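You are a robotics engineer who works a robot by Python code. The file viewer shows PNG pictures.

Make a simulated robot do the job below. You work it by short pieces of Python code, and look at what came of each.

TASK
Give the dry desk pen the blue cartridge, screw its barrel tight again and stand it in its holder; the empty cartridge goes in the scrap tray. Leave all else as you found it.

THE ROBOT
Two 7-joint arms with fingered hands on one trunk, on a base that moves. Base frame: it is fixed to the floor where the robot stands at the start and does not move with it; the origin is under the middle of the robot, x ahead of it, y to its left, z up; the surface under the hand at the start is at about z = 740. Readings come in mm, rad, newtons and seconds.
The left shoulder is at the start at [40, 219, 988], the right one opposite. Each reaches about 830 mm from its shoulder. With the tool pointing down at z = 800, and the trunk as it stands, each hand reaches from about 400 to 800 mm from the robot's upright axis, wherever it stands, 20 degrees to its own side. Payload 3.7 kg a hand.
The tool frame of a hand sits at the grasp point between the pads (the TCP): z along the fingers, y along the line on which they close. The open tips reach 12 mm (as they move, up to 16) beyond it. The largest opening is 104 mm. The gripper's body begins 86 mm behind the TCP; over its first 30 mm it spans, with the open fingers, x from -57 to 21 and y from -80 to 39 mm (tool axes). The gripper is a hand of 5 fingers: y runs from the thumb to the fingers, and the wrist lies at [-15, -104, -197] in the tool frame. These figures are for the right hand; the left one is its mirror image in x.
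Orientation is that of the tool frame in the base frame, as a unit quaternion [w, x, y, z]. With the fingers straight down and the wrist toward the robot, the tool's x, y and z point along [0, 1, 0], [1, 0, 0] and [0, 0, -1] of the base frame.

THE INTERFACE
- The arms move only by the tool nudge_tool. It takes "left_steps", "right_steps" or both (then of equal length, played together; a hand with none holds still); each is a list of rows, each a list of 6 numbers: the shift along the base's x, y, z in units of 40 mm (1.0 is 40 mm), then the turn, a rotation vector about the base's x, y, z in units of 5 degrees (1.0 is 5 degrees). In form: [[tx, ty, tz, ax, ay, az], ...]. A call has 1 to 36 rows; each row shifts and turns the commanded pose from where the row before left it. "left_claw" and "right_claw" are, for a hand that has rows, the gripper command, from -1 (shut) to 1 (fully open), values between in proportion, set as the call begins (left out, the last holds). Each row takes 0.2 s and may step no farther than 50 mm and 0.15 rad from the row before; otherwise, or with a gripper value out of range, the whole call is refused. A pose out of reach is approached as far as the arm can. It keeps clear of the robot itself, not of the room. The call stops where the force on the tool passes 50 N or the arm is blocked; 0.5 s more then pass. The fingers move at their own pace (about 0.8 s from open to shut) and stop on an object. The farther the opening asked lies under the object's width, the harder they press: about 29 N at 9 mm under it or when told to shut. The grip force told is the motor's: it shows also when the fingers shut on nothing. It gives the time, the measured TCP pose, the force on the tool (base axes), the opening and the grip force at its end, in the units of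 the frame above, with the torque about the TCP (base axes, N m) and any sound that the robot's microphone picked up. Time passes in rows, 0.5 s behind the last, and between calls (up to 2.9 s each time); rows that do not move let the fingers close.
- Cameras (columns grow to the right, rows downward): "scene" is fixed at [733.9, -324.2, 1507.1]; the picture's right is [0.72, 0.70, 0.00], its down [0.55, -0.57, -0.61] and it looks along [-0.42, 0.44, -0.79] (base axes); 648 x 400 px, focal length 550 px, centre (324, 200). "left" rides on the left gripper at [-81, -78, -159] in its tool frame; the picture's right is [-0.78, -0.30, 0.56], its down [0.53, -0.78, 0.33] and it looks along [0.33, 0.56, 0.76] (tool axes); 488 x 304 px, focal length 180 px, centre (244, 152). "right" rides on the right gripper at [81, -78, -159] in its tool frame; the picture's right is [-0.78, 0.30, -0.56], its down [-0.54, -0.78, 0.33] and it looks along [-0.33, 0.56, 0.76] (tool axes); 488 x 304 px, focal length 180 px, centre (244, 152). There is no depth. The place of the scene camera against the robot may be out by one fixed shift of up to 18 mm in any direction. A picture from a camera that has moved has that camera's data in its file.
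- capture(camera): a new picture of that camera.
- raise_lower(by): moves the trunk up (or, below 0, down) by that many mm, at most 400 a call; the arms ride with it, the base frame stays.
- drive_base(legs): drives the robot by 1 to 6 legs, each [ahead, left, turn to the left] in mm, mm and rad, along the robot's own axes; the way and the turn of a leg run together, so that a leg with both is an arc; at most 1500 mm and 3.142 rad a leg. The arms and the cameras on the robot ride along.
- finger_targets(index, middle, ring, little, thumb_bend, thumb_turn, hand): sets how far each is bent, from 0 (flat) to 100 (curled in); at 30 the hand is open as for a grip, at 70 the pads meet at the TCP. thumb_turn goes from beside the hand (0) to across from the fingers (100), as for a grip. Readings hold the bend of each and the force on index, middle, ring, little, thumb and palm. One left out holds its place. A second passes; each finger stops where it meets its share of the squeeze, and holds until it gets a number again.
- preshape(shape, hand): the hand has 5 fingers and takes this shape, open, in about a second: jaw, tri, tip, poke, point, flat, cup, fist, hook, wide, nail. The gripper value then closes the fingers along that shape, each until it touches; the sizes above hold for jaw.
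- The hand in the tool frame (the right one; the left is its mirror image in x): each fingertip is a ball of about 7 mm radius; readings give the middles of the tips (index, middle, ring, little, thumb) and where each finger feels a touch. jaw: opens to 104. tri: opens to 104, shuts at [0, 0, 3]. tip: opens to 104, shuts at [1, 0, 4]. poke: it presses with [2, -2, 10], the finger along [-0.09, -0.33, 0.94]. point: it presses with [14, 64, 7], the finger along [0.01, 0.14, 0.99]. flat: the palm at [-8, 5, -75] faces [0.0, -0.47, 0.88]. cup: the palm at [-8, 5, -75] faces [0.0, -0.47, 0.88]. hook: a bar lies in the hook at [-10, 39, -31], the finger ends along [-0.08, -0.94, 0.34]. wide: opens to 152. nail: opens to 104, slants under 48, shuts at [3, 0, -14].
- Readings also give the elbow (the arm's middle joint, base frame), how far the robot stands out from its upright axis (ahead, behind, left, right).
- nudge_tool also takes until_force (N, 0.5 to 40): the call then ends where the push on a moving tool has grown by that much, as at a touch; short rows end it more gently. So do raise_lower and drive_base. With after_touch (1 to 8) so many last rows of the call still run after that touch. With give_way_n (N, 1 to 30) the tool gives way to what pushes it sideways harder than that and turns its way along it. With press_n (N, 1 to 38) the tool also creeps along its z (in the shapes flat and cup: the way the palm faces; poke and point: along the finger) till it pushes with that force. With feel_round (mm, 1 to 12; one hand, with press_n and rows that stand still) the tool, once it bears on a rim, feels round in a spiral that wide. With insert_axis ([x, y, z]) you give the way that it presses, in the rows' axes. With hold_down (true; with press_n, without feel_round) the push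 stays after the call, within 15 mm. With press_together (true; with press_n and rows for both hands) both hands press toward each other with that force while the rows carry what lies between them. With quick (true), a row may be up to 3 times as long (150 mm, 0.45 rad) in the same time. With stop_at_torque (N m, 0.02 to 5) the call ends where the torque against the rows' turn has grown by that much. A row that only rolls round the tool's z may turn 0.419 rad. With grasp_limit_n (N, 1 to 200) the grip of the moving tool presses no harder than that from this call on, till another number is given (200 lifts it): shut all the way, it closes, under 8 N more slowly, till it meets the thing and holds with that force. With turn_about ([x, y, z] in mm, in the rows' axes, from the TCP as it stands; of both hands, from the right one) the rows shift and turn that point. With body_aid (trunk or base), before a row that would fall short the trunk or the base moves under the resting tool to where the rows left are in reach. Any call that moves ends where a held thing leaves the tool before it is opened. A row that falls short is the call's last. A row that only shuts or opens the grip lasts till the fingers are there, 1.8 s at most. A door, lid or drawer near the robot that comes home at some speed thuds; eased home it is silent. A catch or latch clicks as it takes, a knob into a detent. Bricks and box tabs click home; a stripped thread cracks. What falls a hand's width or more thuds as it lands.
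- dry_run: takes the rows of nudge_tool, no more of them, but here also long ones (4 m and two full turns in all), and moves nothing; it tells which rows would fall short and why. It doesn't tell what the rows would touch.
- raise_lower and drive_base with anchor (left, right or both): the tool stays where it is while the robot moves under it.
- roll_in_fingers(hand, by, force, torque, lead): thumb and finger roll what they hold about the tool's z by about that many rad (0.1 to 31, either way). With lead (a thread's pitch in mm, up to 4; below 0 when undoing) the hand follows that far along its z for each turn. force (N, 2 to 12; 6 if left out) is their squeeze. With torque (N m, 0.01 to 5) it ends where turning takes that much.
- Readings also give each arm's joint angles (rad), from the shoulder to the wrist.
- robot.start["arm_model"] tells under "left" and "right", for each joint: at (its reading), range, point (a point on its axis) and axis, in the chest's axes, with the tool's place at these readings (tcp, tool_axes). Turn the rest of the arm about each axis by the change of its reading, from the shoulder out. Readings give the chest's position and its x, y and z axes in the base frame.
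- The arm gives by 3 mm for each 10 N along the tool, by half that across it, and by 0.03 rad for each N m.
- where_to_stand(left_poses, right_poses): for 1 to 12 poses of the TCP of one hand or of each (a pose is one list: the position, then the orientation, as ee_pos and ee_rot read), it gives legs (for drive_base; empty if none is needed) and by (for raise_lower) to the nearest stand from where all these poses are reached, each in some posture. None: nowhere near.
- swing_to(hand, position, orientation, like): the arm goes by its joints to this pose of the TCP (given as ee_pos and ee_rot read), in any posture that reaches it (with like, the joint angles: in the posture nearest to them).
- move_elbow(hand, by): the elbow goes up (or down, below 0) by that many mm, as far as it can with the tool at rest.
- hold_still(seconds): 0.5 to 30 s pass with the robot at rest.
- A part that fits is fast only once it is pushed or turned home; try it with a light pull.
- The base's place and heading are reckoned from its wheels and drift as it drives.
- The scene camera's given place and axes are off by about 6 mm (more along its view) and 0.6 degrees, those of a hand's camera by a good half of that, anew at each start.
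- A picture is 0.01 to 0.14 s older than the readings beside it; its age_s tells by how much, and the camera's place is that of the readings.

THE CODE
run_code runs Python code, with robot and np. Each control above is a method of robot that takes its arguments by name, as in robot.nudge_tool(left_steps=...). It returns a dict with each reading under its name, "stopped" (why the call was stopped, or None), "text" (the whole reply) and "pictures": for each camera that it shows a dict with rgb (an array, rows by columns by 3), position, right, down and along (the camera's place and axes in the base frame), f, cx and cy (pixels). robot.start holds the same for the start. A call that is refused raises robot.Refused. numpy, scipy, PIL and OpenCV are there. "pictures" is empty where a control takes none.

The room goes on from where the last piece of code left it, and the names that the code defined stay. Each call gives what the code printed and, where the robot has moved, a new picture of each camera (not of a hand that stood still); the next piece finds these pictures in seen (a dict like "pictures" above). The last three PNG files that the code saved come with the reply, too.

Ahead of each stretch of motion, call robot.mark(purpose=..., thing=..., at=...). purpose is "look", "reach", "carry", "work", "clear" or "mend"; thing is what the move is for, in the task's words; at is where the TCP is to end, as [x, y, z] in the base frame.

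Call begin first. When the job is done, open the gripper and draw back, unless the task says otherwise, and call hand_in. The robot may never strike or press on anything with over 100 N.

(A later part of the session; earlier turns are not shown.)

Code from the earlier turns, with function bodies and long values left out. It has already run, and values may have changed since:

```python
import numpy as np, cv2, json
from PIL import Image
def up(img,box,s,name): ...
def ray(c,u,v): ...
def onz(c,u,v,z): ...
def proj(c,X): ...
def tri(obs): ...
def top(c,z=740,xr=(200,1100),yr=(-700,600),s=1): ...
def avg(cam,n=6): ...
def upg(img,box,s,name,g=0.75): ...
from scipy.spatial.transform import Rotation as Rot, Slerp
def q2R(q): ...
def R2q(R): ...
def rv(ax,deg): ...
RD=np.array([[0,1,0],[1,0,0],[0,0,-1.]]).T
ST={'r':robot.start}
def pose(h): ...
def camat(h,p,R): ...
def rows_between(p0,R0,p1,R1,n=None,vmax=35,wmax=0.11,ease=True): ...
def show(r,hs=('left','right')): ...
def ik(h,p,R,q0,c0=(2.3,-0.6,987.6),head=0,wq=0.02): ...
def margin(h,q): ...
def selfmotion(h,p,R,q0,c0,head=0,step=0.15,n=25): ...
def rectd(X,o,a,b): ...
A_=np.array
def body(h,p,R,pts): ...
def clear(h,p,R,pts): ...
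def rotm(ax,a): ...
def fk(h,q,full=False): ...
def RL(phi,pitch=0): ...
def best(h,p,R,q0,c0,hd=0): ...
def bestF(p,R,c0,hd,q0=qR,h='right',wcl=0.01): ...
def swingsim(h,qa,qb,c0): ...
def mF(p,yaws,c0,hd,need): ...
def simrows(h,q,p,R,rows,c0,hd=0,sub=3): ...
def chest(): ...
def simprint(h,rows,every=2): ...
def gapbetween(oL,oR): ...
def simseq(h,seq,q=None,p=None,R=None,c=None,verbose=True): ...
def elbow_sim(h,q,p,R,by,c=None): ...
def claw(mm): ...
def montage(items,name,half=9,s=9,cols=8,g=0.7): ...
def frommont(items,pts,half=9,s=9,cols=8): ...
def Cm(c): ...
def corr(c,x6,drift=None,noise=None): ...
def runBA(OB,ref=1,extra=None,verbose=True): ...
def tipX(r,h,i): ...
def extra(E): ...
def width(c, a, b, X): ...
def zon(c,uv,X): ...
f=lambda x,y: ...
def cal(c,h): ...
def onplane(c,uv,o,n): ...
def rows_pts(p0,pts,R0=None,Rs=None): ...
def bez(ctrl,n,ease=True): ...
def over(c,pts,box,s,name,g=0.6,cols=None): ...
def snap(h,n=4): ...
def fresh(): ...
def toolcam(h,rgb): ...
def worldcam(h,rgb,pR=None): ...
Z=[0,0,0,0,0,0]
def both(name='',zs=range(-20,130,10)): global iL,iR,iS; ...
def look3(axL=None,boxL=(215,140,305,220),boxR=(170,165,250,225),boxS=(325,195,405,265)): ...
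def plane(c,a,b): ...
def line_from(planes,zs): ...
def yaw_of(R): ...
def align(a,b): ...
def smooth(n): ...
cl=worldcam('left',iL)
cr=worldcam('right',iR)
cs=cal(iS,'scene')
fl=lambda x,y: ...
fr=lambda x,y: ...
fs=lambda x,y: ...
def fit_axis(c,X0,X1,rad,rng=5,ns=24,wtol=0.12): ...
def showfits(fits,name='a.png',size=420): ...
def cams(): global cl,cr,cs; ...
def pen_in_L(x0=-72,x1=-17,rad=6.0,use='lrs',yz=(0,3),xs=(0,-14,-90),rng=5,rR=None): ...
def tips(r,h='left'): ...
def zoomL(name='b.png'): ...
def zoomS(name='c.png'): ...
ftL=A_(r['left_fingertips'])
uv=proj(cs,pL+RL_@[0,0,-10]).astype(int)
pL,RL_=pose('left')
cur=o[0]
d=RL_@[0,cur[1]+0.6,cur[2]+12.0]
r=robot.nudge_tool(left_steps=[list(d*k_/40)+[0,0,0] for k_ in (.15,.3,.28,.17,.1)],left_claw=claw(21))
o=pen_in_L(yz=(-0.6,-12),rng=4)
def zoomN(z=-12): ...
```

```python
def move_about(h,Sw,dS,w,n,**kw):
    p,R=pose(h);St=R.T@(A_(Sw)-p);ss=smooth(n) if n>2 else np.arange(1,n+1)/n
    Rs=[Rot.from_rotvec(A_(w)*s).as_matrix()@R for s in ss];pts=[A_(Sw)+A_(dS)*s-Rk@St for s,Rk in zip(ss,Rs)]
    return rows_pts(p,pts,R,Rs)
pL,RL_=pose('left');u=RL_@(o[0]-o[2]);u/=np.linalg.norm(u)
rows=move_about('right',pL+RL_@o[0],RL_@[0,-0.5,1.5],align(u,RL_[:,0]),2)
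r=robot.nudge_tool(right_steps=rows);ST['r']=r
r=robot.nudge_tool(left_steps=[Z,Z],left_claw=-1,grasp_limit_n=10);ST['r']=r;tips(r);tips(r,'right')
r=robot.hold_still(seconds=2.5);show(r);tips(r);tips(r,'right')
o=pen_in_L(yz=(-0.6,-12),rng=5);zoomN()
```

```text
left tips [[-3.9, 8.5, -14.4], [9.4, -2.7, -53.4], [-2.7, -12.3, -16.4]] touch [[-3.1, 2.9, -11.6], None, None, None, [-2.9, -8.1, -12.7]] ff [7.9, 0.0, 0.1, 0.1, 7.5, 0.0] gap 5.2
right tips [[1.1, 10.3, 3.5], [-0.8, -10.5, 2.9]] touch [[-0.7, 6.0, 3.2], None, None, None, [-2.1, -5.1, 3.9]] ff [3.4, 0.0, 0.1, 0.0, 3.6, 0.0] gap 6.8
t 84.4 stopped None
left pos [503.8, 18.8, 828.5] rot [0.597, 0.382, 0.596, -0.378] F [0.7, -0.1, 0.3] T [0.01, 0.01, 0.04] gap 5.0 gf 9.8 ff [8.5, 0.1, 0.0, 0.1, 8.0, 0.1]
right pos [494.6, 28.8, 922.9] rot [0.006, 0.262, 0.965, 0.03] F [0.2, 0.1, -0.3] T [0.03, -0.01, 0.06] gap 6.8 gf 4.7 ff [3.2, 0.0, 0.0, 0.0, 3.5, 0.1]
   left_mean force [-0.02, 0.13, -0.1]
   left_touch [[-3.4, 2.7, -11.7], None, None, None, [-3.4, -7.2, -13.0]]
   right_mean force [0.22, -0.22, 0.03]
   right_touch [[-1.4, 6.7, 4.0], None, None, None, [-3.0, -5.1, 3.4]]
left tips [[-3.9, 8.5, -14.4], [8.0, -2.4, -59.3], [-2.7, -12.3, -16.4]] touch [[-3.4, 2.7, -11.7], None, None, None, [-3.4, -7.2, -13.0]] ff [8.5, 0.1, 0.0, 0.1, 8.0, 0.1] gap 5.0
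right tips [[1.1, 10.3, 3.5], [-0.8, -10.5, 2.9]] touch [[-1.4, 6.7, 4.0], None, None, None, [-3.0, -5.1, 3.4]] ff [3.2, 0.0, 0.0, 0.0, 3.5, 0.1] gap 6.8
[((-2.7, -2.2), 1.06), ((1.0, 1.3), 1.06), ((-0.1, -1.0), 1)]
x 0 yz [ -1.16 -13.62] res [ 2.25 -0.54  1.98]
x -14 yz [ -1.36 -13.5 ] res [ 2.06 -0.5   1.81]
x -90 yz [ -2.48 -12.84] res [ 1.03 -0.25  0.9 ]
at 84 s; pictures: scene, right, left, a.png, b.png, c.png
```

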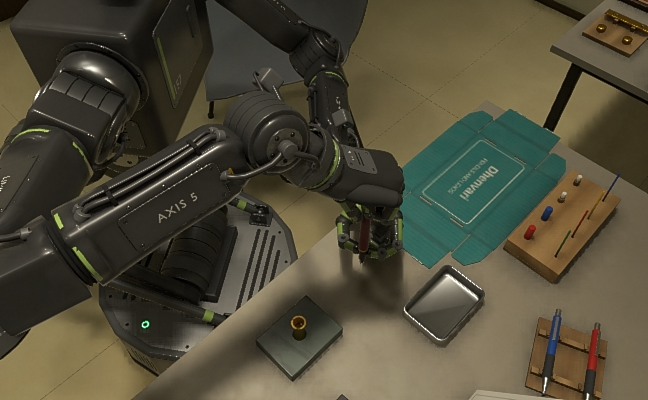

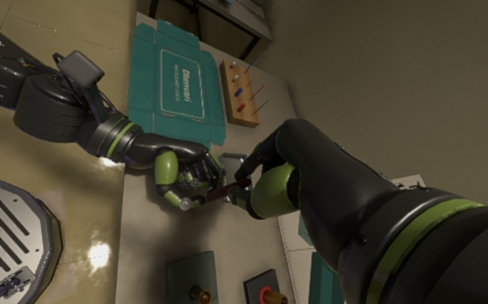

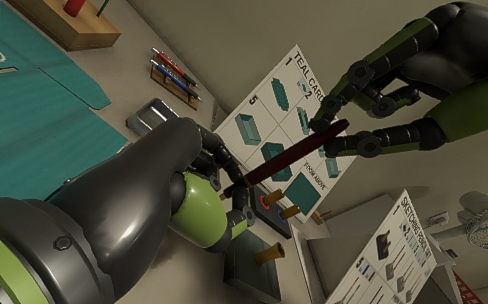

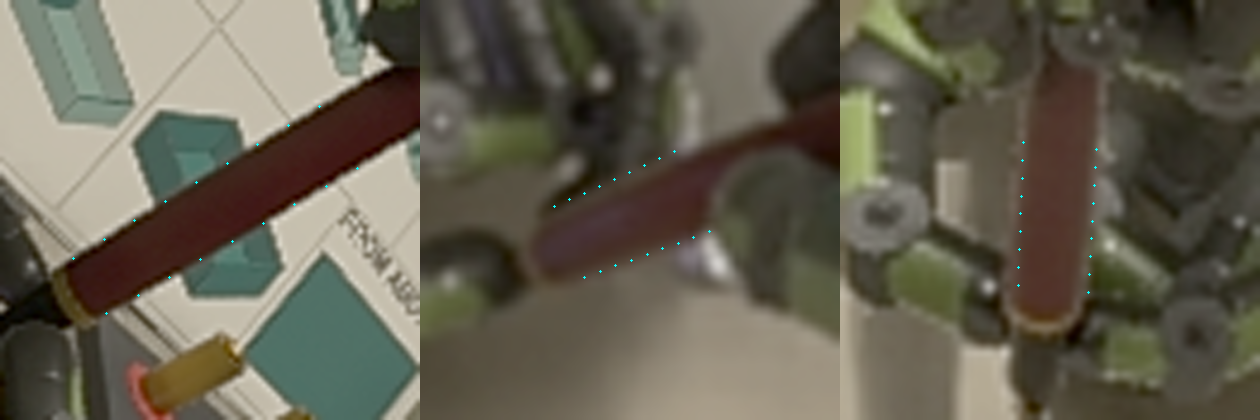

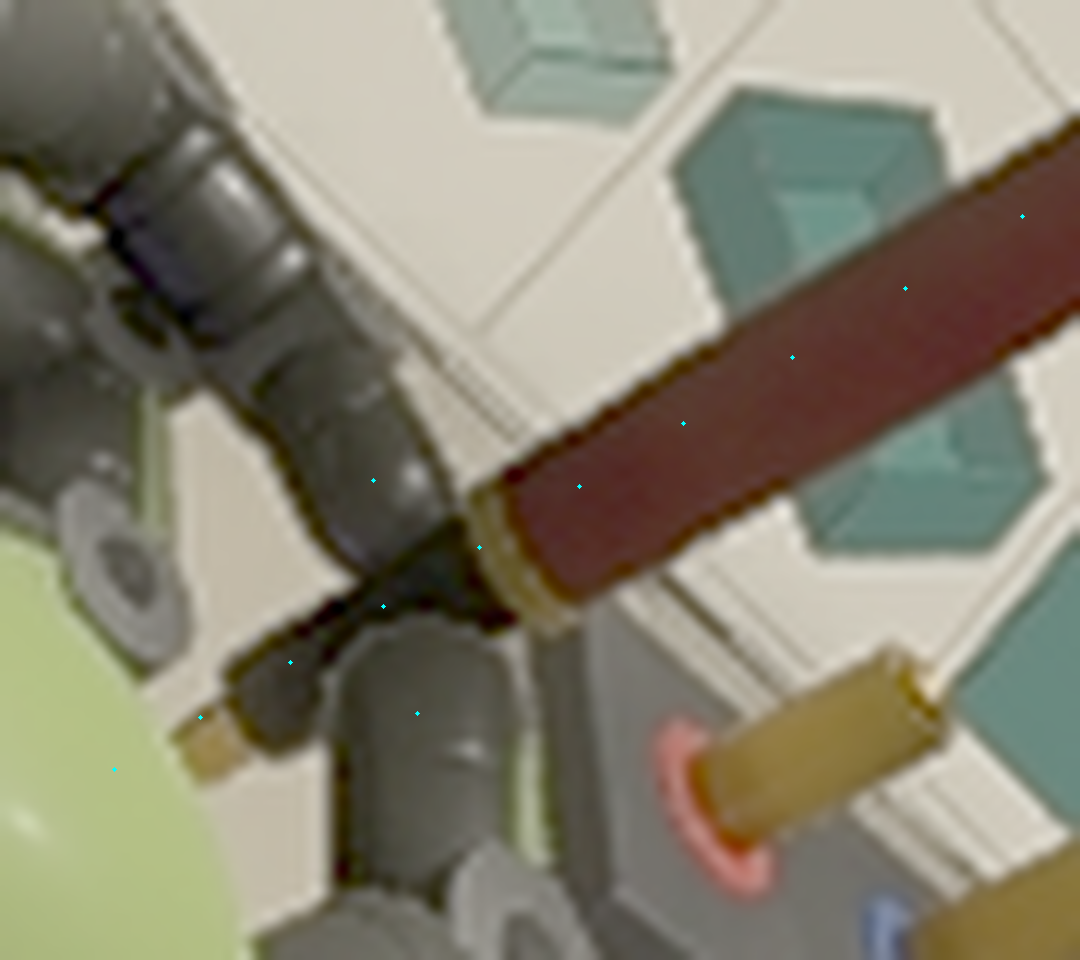

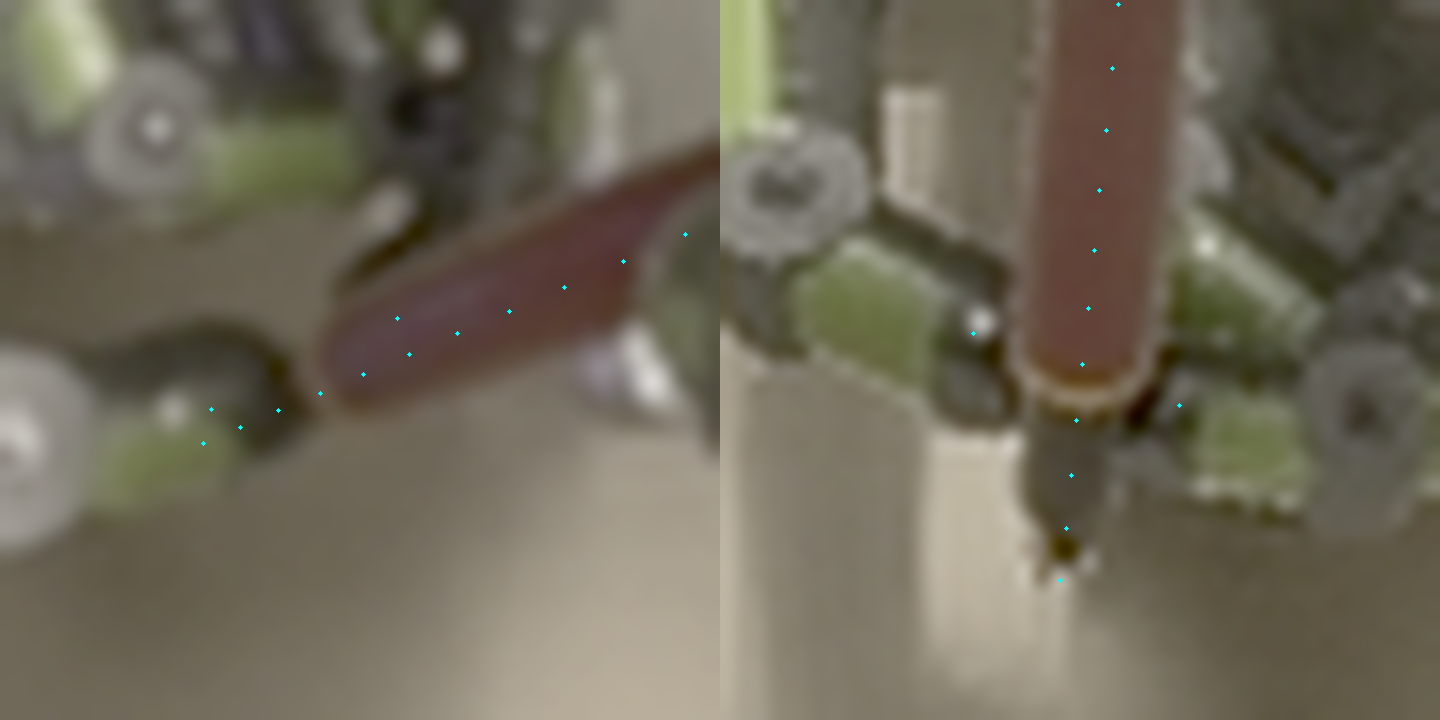

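```python
p,R=pose('right');Rt=rv('z',yaw_of(R))@RD;w=Rot.from_matrix(Rt@R.T).as_rotvec();print(np.degrees(w))
r=robot.nudge_tool(left_steps=[Z,Z],left_claw=-1,grasp_limit_n=18);ST['r']=r;tips(r)
pL,RL_=pose('left');Sw=p+R@[-1,0.3,3.5]
print('pinch in L',RL_.T@(Sw-pL))
rows=move_about('right',Sw,[0,0,0],w,2)
robot.mark(purpose='reach',thing="pen's barrel",at=p.tolist())
r=robot.nudge_tool(right_steps=rows+[Z]*5);show(r);tips(r);tips(r,'right')
o=pen_in_L(yz=(-2.3,-12),rng=4);zoomN()
```

```text
[-3.13662127  1.56409025 -0.00724632]
left tips [[-3.7, 7.6, -12.6], [8.2, -2.4, -58.0], [-2.1, -12.5, -15.4]] touch [[-2.2, 2.4, -10.7], None, None, None, [-1.7, -6.3, -11.7]] ff [17.3, 0.0, 0.1, 0.1, 16.6, 0.0] gap 3.9
pinch in L [-90.81391892  -2.66942315 -12.50873677]
t 86.7 stopped None
left pos [503.8, 18.8, 828.8] rot [0.597, 0.382, 0.596, -0.378] F [0.6, -0.8, 1.3] T [-0.02, -0.02, 0.05] gap 3.5 gf 18.4 ff [17.6, 0.1, 0.1, 0.0, 17.0, 0.0]
right pos [494.1, 29.1, 922.9] rot [0.002, 0.262, 0.965, 0.0] F [0.4, 0.2, -1.3] T [0.0, 0.0, 0.0] gap 6.7 gf 4.7 ff [2.9, 0.0, 0.0, 0.1, 3.2, 0.0]
   left_mean force [-0.48, 0.21, 1.09]
   left_touch [[-2.4, 2.9, -10.1], None, None, None, [-1.5, -8.2, -12.5]]
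   right_mean force [0.09, -0.13, -1.12]
   right_touch [[-0.4, 6.2, 3.7], None, None, None, [-2.3, -4.7, 3.0]]
   right joints allow a turn about the tool's z of [2.269, -2.618]
left tips [[-3.7, 7.6, -12.6], [8.2, -2.4, -58.0], [-2.1, -12.5, -15.4]] touch [[-2.4, 2.9, -10.1], None, None, None, [-1.5, -8.2, -12.5]] ff [17.6, 0.1, 0.1, 0.0, 17.0, 0.0] gap 3.5
right tips [[0.5, 10.3, 3.9], [-0.8, -10.5, 2.9]] touch [[-0.4, 6.2, 3.7], None, None, None, [-2.3, -4.7, 3.0]] ff [2.9, 0.0, 0.0, 0.1, 3.2, 0.0] gap 6.7
[((-1.3, -0.7), 1.06), ((1.1, 1.6), 1.12), ((-1.3, -1.0), 0.94)]
x 0 yz [ -2.63 -14.36] res [ 1.31 -0.39  1.09]
x -14 yz [ -2.5 -14. ] res [ 1.37 -0.41  1.14]
x -90 yz [ -1.79 -12.04] res [ 1.69 -0.51  1.41]
at 87 s; pictures: scene, right, a.png, b.png, c.png
```

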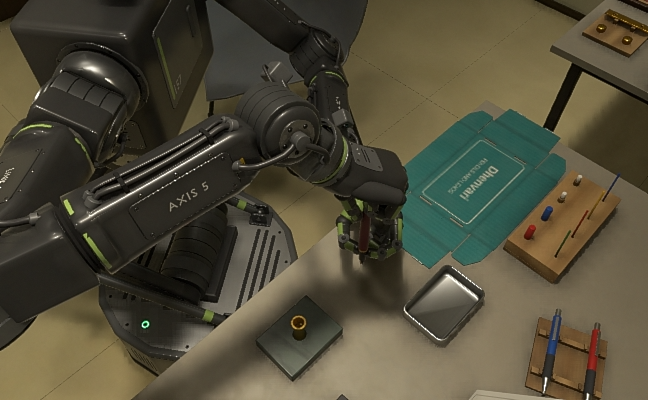

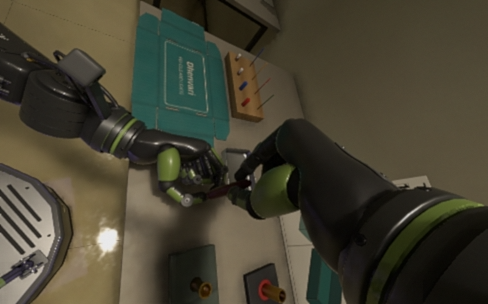

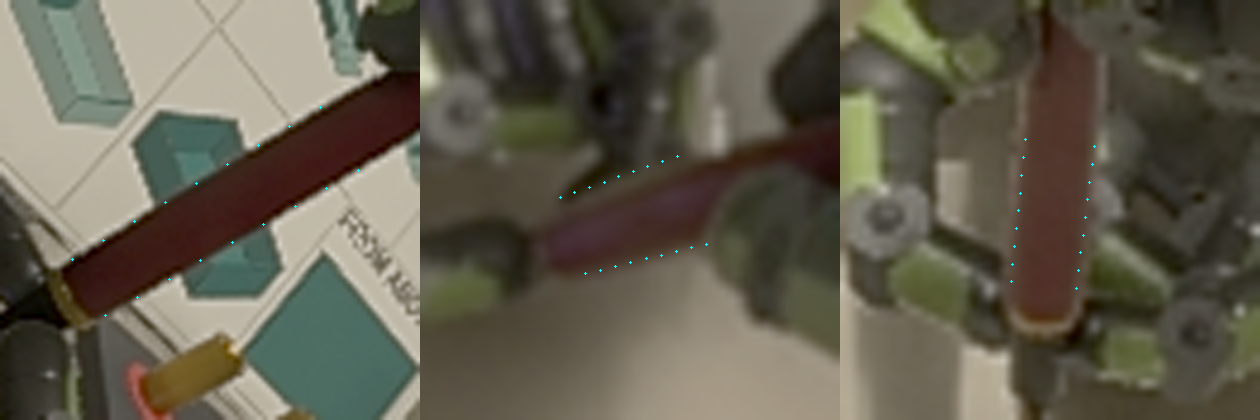

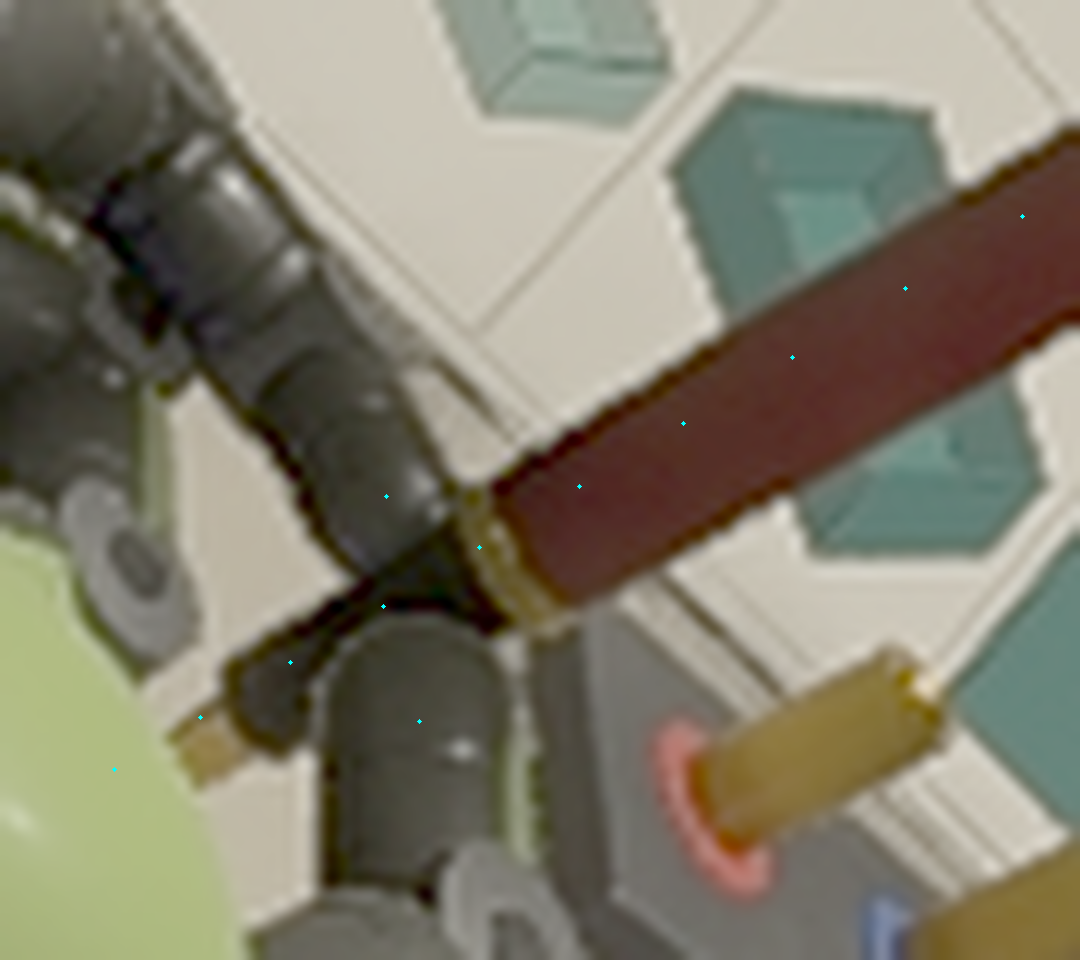

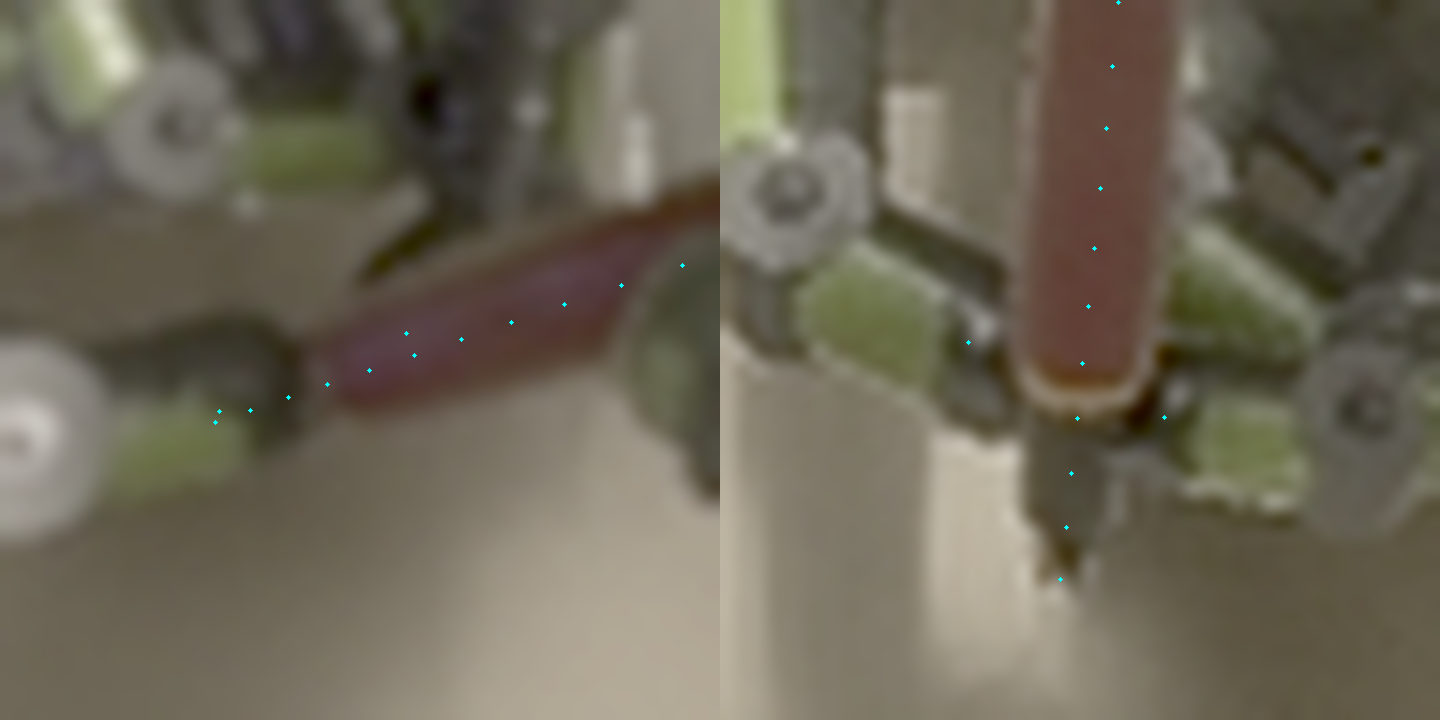

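```python
r=robot.nudge_tool(right_steps=[Z,Z],right_claw=-1,grasp_limit_n=10);ST['r']=r;tips(r,'right');tips(r)
def nibshots():
    pL,RL_=pose('left');T=[]
    for c in (worldcam('left',avg('left',5)['rgb']),cal(avg('scene',5),'scene')):
        uv=proj(c,pL+RL_@[4,-2.3,-11]).astype(int);im=c['rgb'][uv[1]-26:uv[1]+26,uv[0]-26:uv[0]+26]
        T.append(cv2.resize((255*(im/255.)**.5).astype(np.uint8),None,fx=10,fy=10,interpolation=cv2.INTER_LANCZOS4))
    return np.hstack(T)
n0=nibshots()
def turn_rows(deg,n,lead=0.0,ease=True):
    wt=np.ones(n)
    if ease and n>3: wt[0]=0.6;wt[-1]=0.6
    wt/=wt.sum();return [[0,0,lead*deg/360*k_/40,0,0,deg*k_/5] for k_ in wt]
p,R=pose('right');t_=A_(r['right_touch'][0])*.5+A_(r['right_touch'][4])*.5;print(t_)
robot.mark(purpose='work',thing="pen's barrel",at=p.tolist())
r=robot.nudge_tool(right_steps=turn_rows(50,4,1.0),turn_about=(R@[-1.0,0.3,0]).tolist(),stop_at_torque=0.15);show(r);tips(r);tips(r,'right')
n1=nibshots();Image.fromarray(np.vstack([n0,n1])).save('a.png')
```

```text
right tips [[0.5, 10.3, 3.9], [-0.8, -10.5, 2.9]] touch [[-0.6, 6.2, 4.2], None, None, None, [-1.7, -5.3, 2.7]] ff [3.0, 0.1, 0.0, 0.1, 3.3, 0.0] gap 6.7
left tips [[-3.7, 7.6, -12.6], [8.2, -2.4, -58.0], [-2.1, -12.5, -15.4]] touch [[-1.7, 3.0, -10.6], None, None, None, [-1.4, -7.0, -11.8]] ff [17.6, 0.0, 0.0, 0.0, 16.9, 0.1] gap 3.5
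[-1.15  0.45  3.45]
t 88.5 stopped None
left pos [504.1, 19.2, 828.2] rot [0.597, 0.38, 0.597, -0.378] F [-0.1, 1.2, -0.2] T [0.01, 0.01, 0.0] gap 3.2 gf 17.8 ff [17.4, 0.1, 0.1, 0.0, 17.2, 0.1]
right pos [494.9, 27.1, 924.3] rot [0.001, -0.173, 0.985, 0.002] F [-0.2, -1.0, -0.1] T [0.01, 0.02, -0.02] gap 2.0 gf 0.6 ff [0.0, 0.1, 0.0, 0.0, 0.6, 0.1]
   left_touch [[-2.4, 2.9, -10.8], None, None, None, [-0.6, -7.0, -12.2]]
   right_touch [None, None, None, None, [-4.9, -3.5, 3.1]]
   right joints allow a turn about the tool's z of [3.142, -1.92]
left tips [[-3.7, 7.6, -12.6], [8.2, -2.4, -58.0], [-2.1, -12.5, -15.4]] touch [[-2.4, 2.9, -10.8], None, None, None, [-0.6, -7.0, -12.2]] ff [17.4, 0.1, 0.1, 0.0, 17.2, 0.1] gap 3.2
right tips [[2.8, 5.9, 3.6], [0.1, -7.7, 3.1]] touch [None, None, None, None, [-4.9, -3.5, 3.1]] ff [0.0, 0.1, 0.0, 0.0, 0.6, 0.1] gap 2.0
at 88 s; pictures: scene, right, a.png
```

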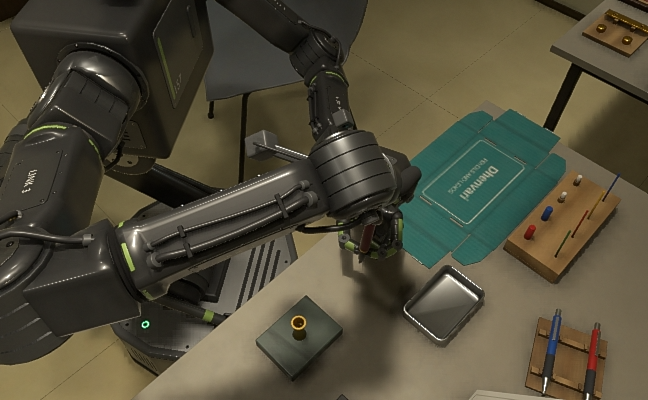

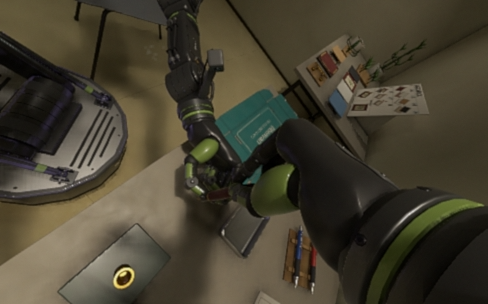

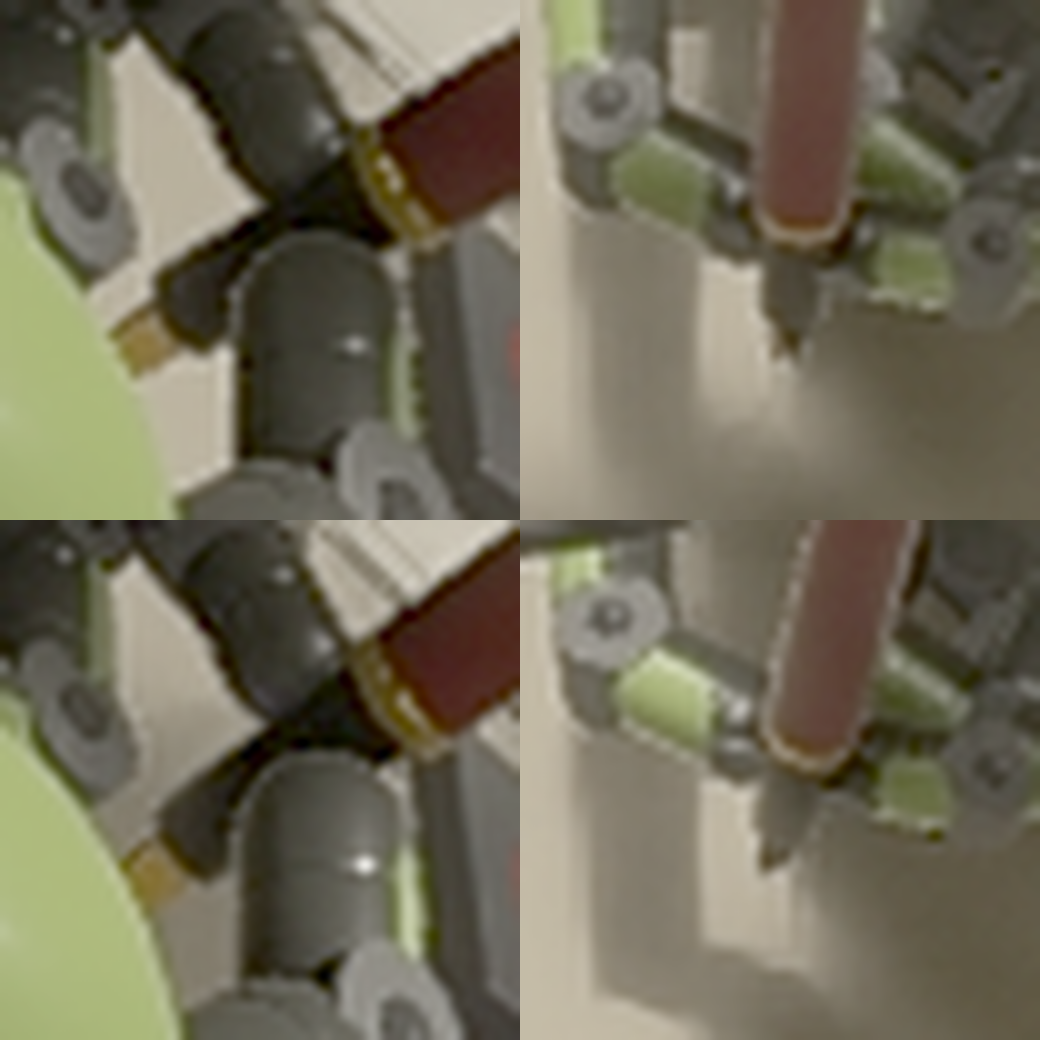

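```python
p,R=pose('right')
robot.mark(purpose='mend',thing="pen's barrel",at=(p+[0,0,32]).tolist())
r=robot.nudge_tool(right_steps=[Z]+[[0,0,d/40,0,0,0] for d in (8,14,10)],right_claw=claw(34));ST['r']=r
r=robot.preshape(shape='tri',hand='right');show(r);tips(r)
o=pen_in_L(yz=(0,-11),rng=8,use='lr',x0=-80,x1=-22,rR=-80);zoomN()
```

```text
t 95.5 stopped None
left pos [504.0, 18.9, 828.4] rot [0.597, 0.382, 0.596, -0.377] F [-0.2, 0.2, -0.2] T [0.05, -0.01, -0.01] gap 3.5 gf 17.8 ff [17.5, 0.0, 0.1, 0.0, 16.3, 0.0]
right pos [494.4, 28.9, 955.9] rot [0.002, -0.171, 0.985, 0.002] F [0.3, 0.6, 0.4] T [0.0, 0.0, 0.04] gap 95.2 gf 0.1 ff [0.1, 0.0, 0.1, 0.0, 0.0, 0.0]
   left_touch [[-2.6, 3.0, -10.3], None, None, None, [-2.3, -6.7, -11.2]]
left tips [[-3.9, 7.0, -13.4], [8.2, -2.4, -58.0], [-2.1, -12.5, -15.4]] touch [[-2.6, 3.0, -10.3], None, None, None, [-2.3, -6.7, -11.2]] ff [17.5, 0.0, 0.1, 0.0, 16.3, 0.0] gap 3.5
[((-7.2, -3.7), 1.06), ((-1.1, 1.4), 1.06)]
x 0 yz [ -3.67 -12.82] res [ 0. -0.]
x -14 yz [ -3.83 -11.77] res [ 0. -0.]
x -90 yz [-4.68 -6.07] res [ 0. -0.]
at 96 s; pictures: scene, right, a.png, b.png, c.png
```

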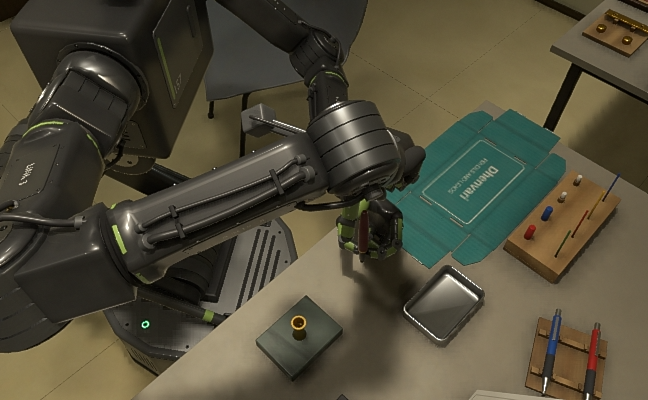

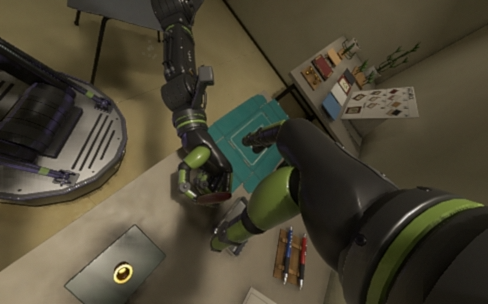

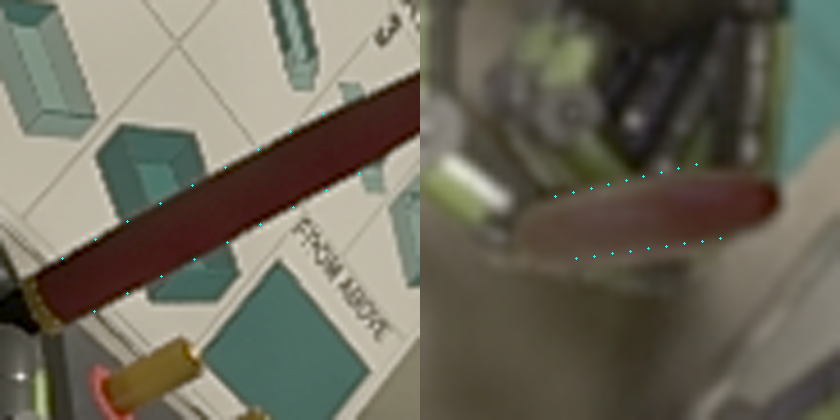

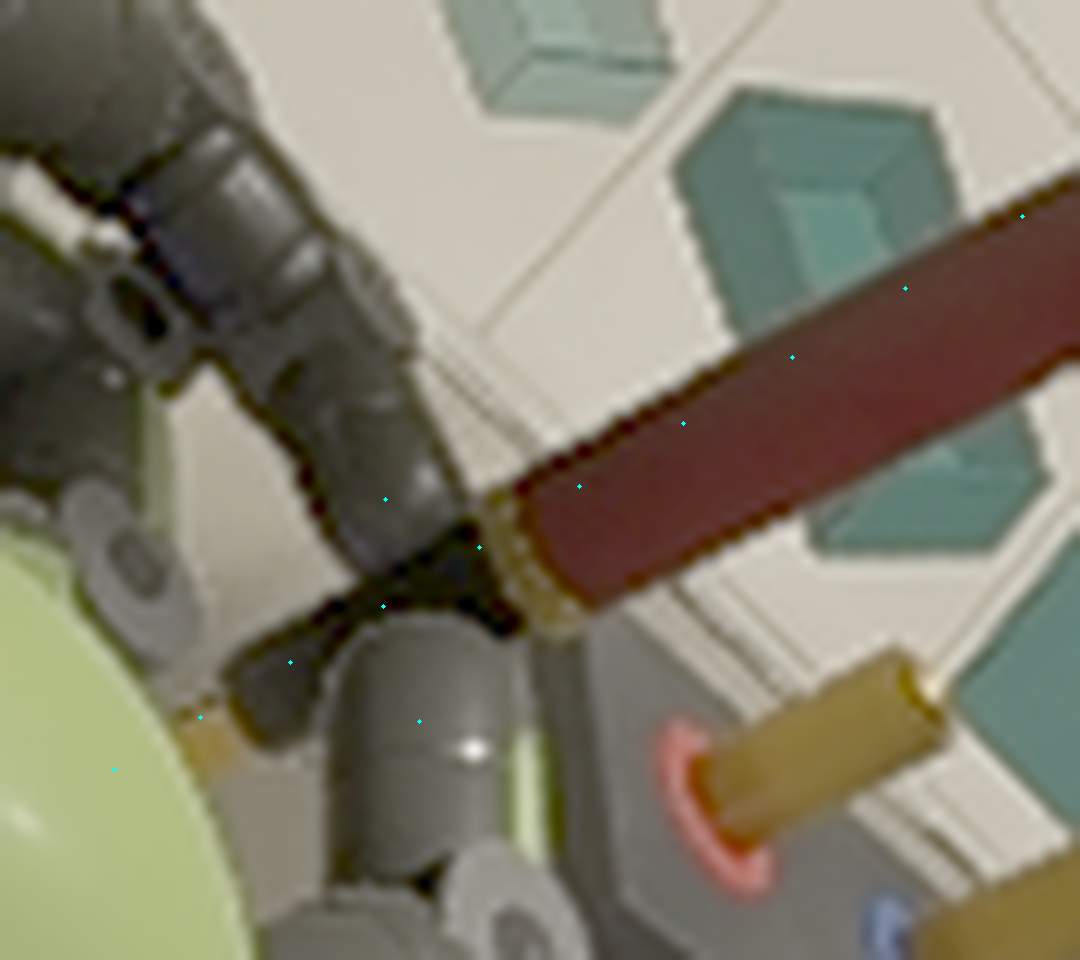

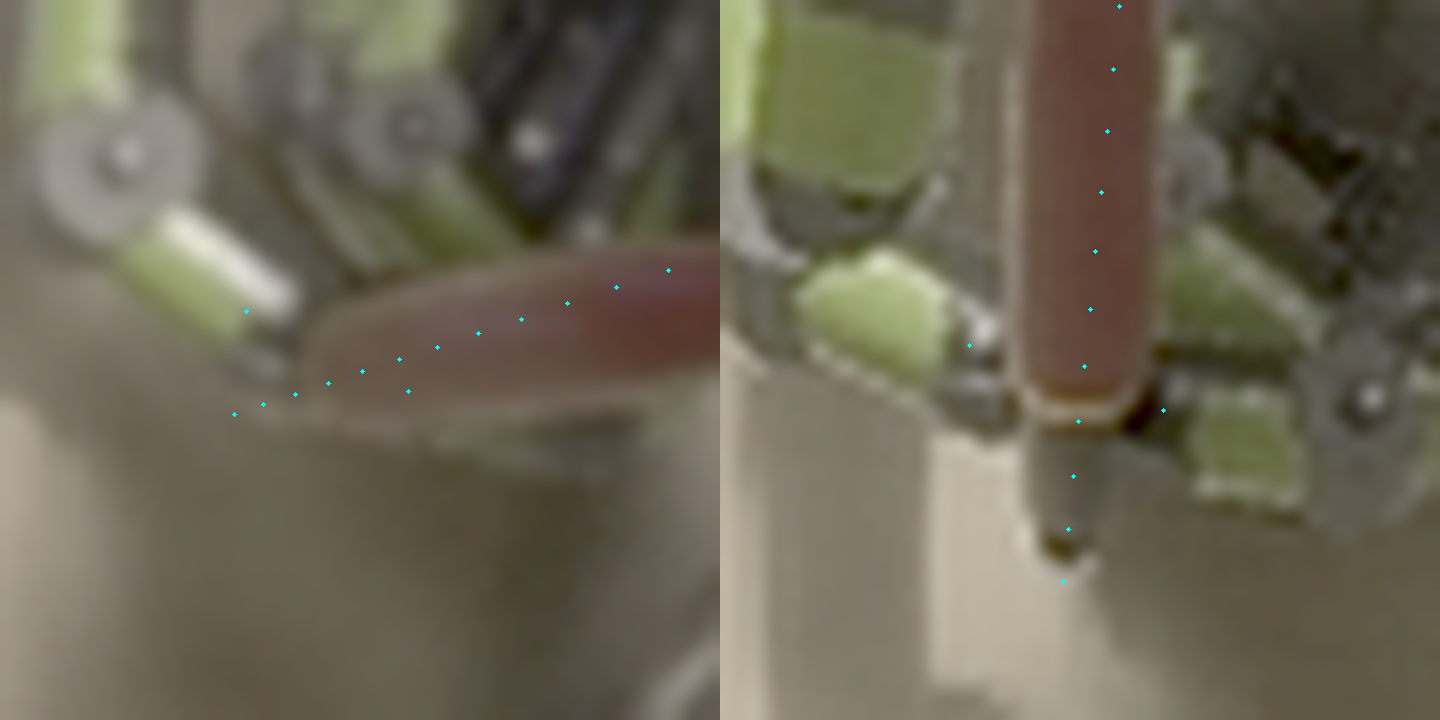

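```python
pL,RL_=pose('left');aL=A_([0,-3.3,-12.3]);bL=A_([-90,-4.4,-6.0]);u=RL_@(aL-bL);u/=np.linalg.norm(u)
Sw=pL+RL_@aL;n=17
rowsL=move_about('left',Sw,[0,0,0],align(u,A_([0,0,-1.])),6)+[Z]*(n-6)
CT=A_([-0.2,1.5,0]);AX=Sw[:2].copy();print(Sw)
p,R=pose('right');y0=yaw_of(R);y1=-20
Rs=[rv('z',(y1-y0)*k_/n)@R for k_ in range(1,n+1)]
c0_=p+R@CT;ss=smooth(n)
pts=[A_([*(c0_[:2]+(AX-c0_[:2])*min(1,2.5*s)),p[2]+(903-p[2])*max(0,(s-0.2)/0.8)])-Rk@CT for s,Rk in zip(ss,Rs)]
rowsR=rows_pts(p,pts,R,Rs);o_=simprint('right',rowsR,8)
robot.mark(purpose='reach',thing="pen's barrel",at=pts[-1].tolist())
r=robot.nudge_tool(left_steps=rowsL,right_steps=rowsR,right_claw=claw(30));show(r);tips(r);print(pts[-1],r['right_fingertips'],r['right_joint angles'])
def viewR():
    cams();p,R=pose('right');ft=A_(ST['r']['right_fingertips']);pts=[CT+[0,0,z] for z in range(-40,80,10)]+[ft[0],ft[1],ft[4]]
    over(toolcam('right',iR),pts,(195,150,285,220),12,'a.png',0.5)
    over(cl,[p+R@x for x in pts],(215,115,355,215),8,'b.png',0.5)
viewR()
```

```text
[495.79903789  28.64290121 828.40981856]
0 [494.  29. 956.] [-0.67  1.99  0.98  1.79  2.32 -1.21 -0.64] m 0.48 e 0.0 elb [ 404. -330. 1094.] wr [ 530.  -71. 1153.] cl 168 low 934
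8 [495.  28. 934.] [-0.4   2.02  0.75  2.18  1.6  -1.12  0.88] m 0.33 e 0.0 elb [ 381. -342. 1121.] wr [ 425.  -52. 1131.] cl 212 low 912
16 [494.  29. 903.] [-0.53  2.48  0.71  2.13  1.63 -1.46  2.1 ] m 0.08 e 0.0 elb [ 383. -222. 1204.] wr [ 391.   52. 1100.] cl 229 low 881
t 99.5 stopped None
left pos [503.6, 19.7, 829.1] rot [0.616, 0.363, 0.576, -0.397] F [0.5, 0.5, 0.4] T [-0.03, 0.0, 0.0] gap 3.7 gf 18.4 ff [17.5, 0.1, 0.0, 0.0, 16.4, 0.1]
right pos [494.1, 28.6, 903.6] rot [0.001, 0.82, 0.573, -0.002] F [-0.2, 0.5, 0.6] T [0.0, 0.0, 0.03] gap 30.1 gf 0.1 ff [0.0, 0.0, 0.0, 0.1, 0.1, 0.0]
   left_touch [[-2.9, 2.2, -9.2], None, None, None, [-3.2, -6.9, -11.6]]
   left joints allow a turn about the tool's z of [0.524, -2.618]
   right joints allow a turn about the tool's z of [1.047, -4.363]
left tips [[-3.6, 7.6, -13.8], [8.2, -2.4, -58.0], [-3.1, -12.2, -14.9]] touch [[-2.9, 2.2, -9.2], None, None, None, [-3.2, -6.9, -11.6]] ff [17.5, 0.1, 0.0, 0.0, 16.4, 0.1] gap 3.7
[494.45791257  29.34386419 902.99418814] [[9.5, 21.2, 4.3], [-8.1, 21.2, 4.0], [-25.2, -6.8, -54.9], [-35.4, -7.3, -61.8], [0.0, -23.6, 2.3]] [-0.597, 2.412, 0.824, 2.138, 1.592, -1.569, 2.103]
at 100 s; pictures: scene, right, left, a.png, b.png
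```

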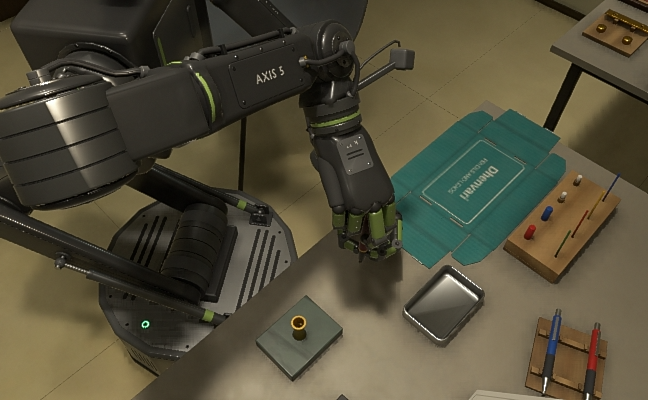

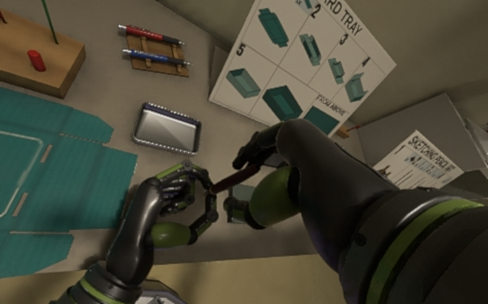

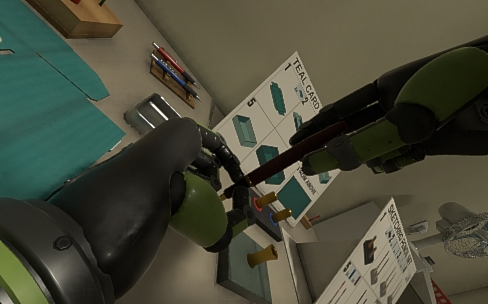

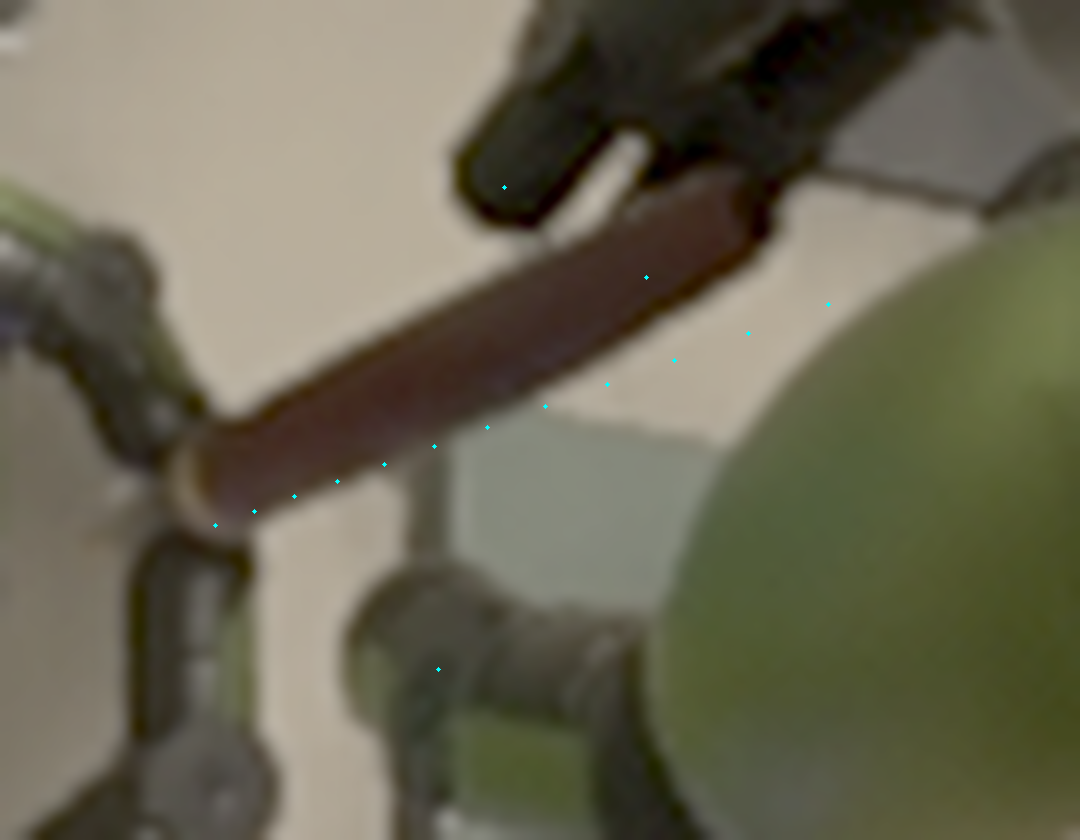

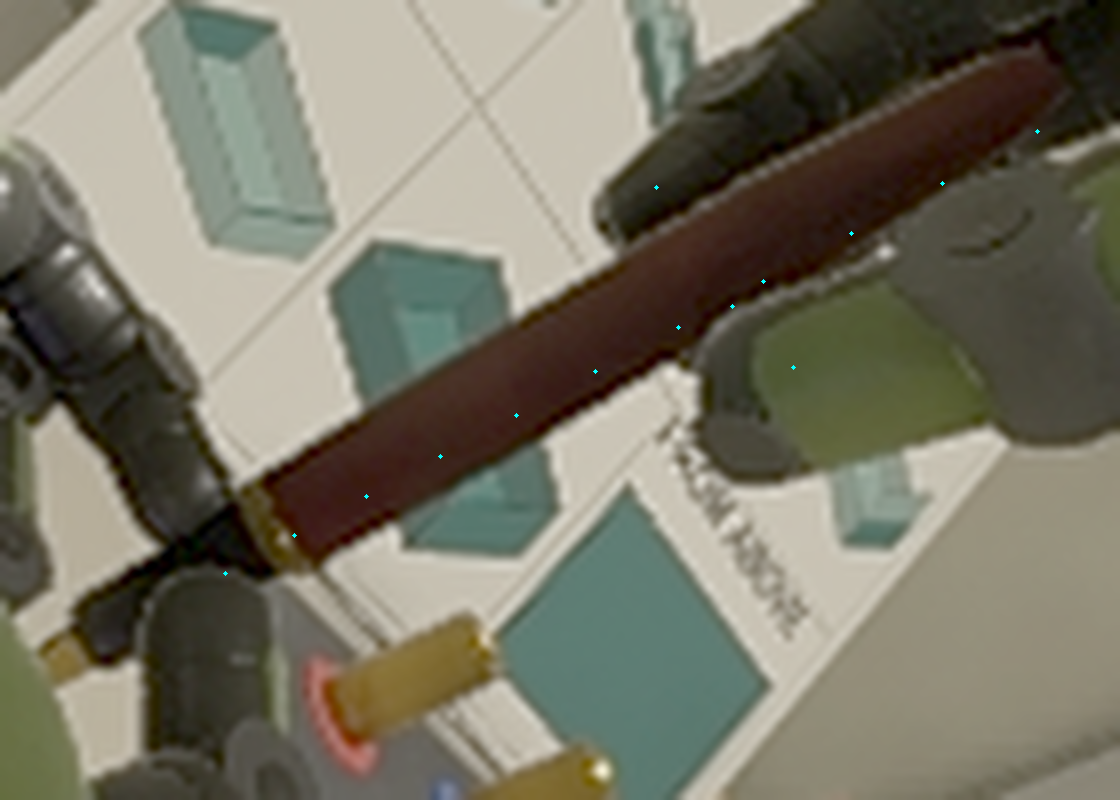

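```python
pL,RL_=pose('left');p,R=pose('right')
fl=lambda x,y:(215+x/8,115+y/8);fr=lambda x,y:(195+x/12,150+y/12)
tp,e_=tri([(cl,*fl(1048,68)),(cr,*fr(735,205))]);bd,e2=tri([(cl,*fl(272,530)),(cr,*fr(215,487))]);print(tp,e_,bd,e2,np.linalg.norm(tp-bd))
print('L frame',RL_.T@(tp-pL),RL_.T@(bd-pL));print('R frame',R.T@(tp-p),R.T@(bd-p))
u=(tp-bd)/np.linalg.norm(tp-bd)
F=[fit_axis(cl,bd+u*6,bd+u*55,6.0,3),fit_axis(cr,bd+u*15,bd+u*65,6.0,3)];showfits(F)
ln=line_from([f_['plane'] for f_ in F],[832,900,939]);print([x[0].round(1) for x in ln]);print([(RL_.T@(x[0]-pL)).round(1) for x in ln])
uv=proj(cs,A_([496,29,850.])).astype(int);over(cs,[x[0] for x in ln],(uv[0]-30,uv[1]-30,uv[0]+30,uv[1]+30),14,'b.png',0.5)
```

```text
[503.22450775  30.73306146 938.03875094] [array([-1.9, -1.5]), array([1.5, 1.3])] [497.26290788  30.10924336 841.09586575] [array([-1. , -1.1]), array([0.9, 0.6])] 97.12802278784115
L frame [-109.42897044    3.20837572   -2.12782732] [-12.83899974  -1.47892797 -11.19753262]
R frame [  4.98783613   7.81239956 -34.46624527] [ 2.78111749  2.49189269 62.49083498]
[array([501.6,  24.6, 832. ]), array([505.8,  24. , 900. ]), array([508.2,  23.6, 939. ])]
[array([-3.3,  0.3, -5.1]), array([-71. ,   3.1,   2.3]), array([-109.8,    4.7,    6.5])]
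at 100 s; pictures: a.png, b.png
```

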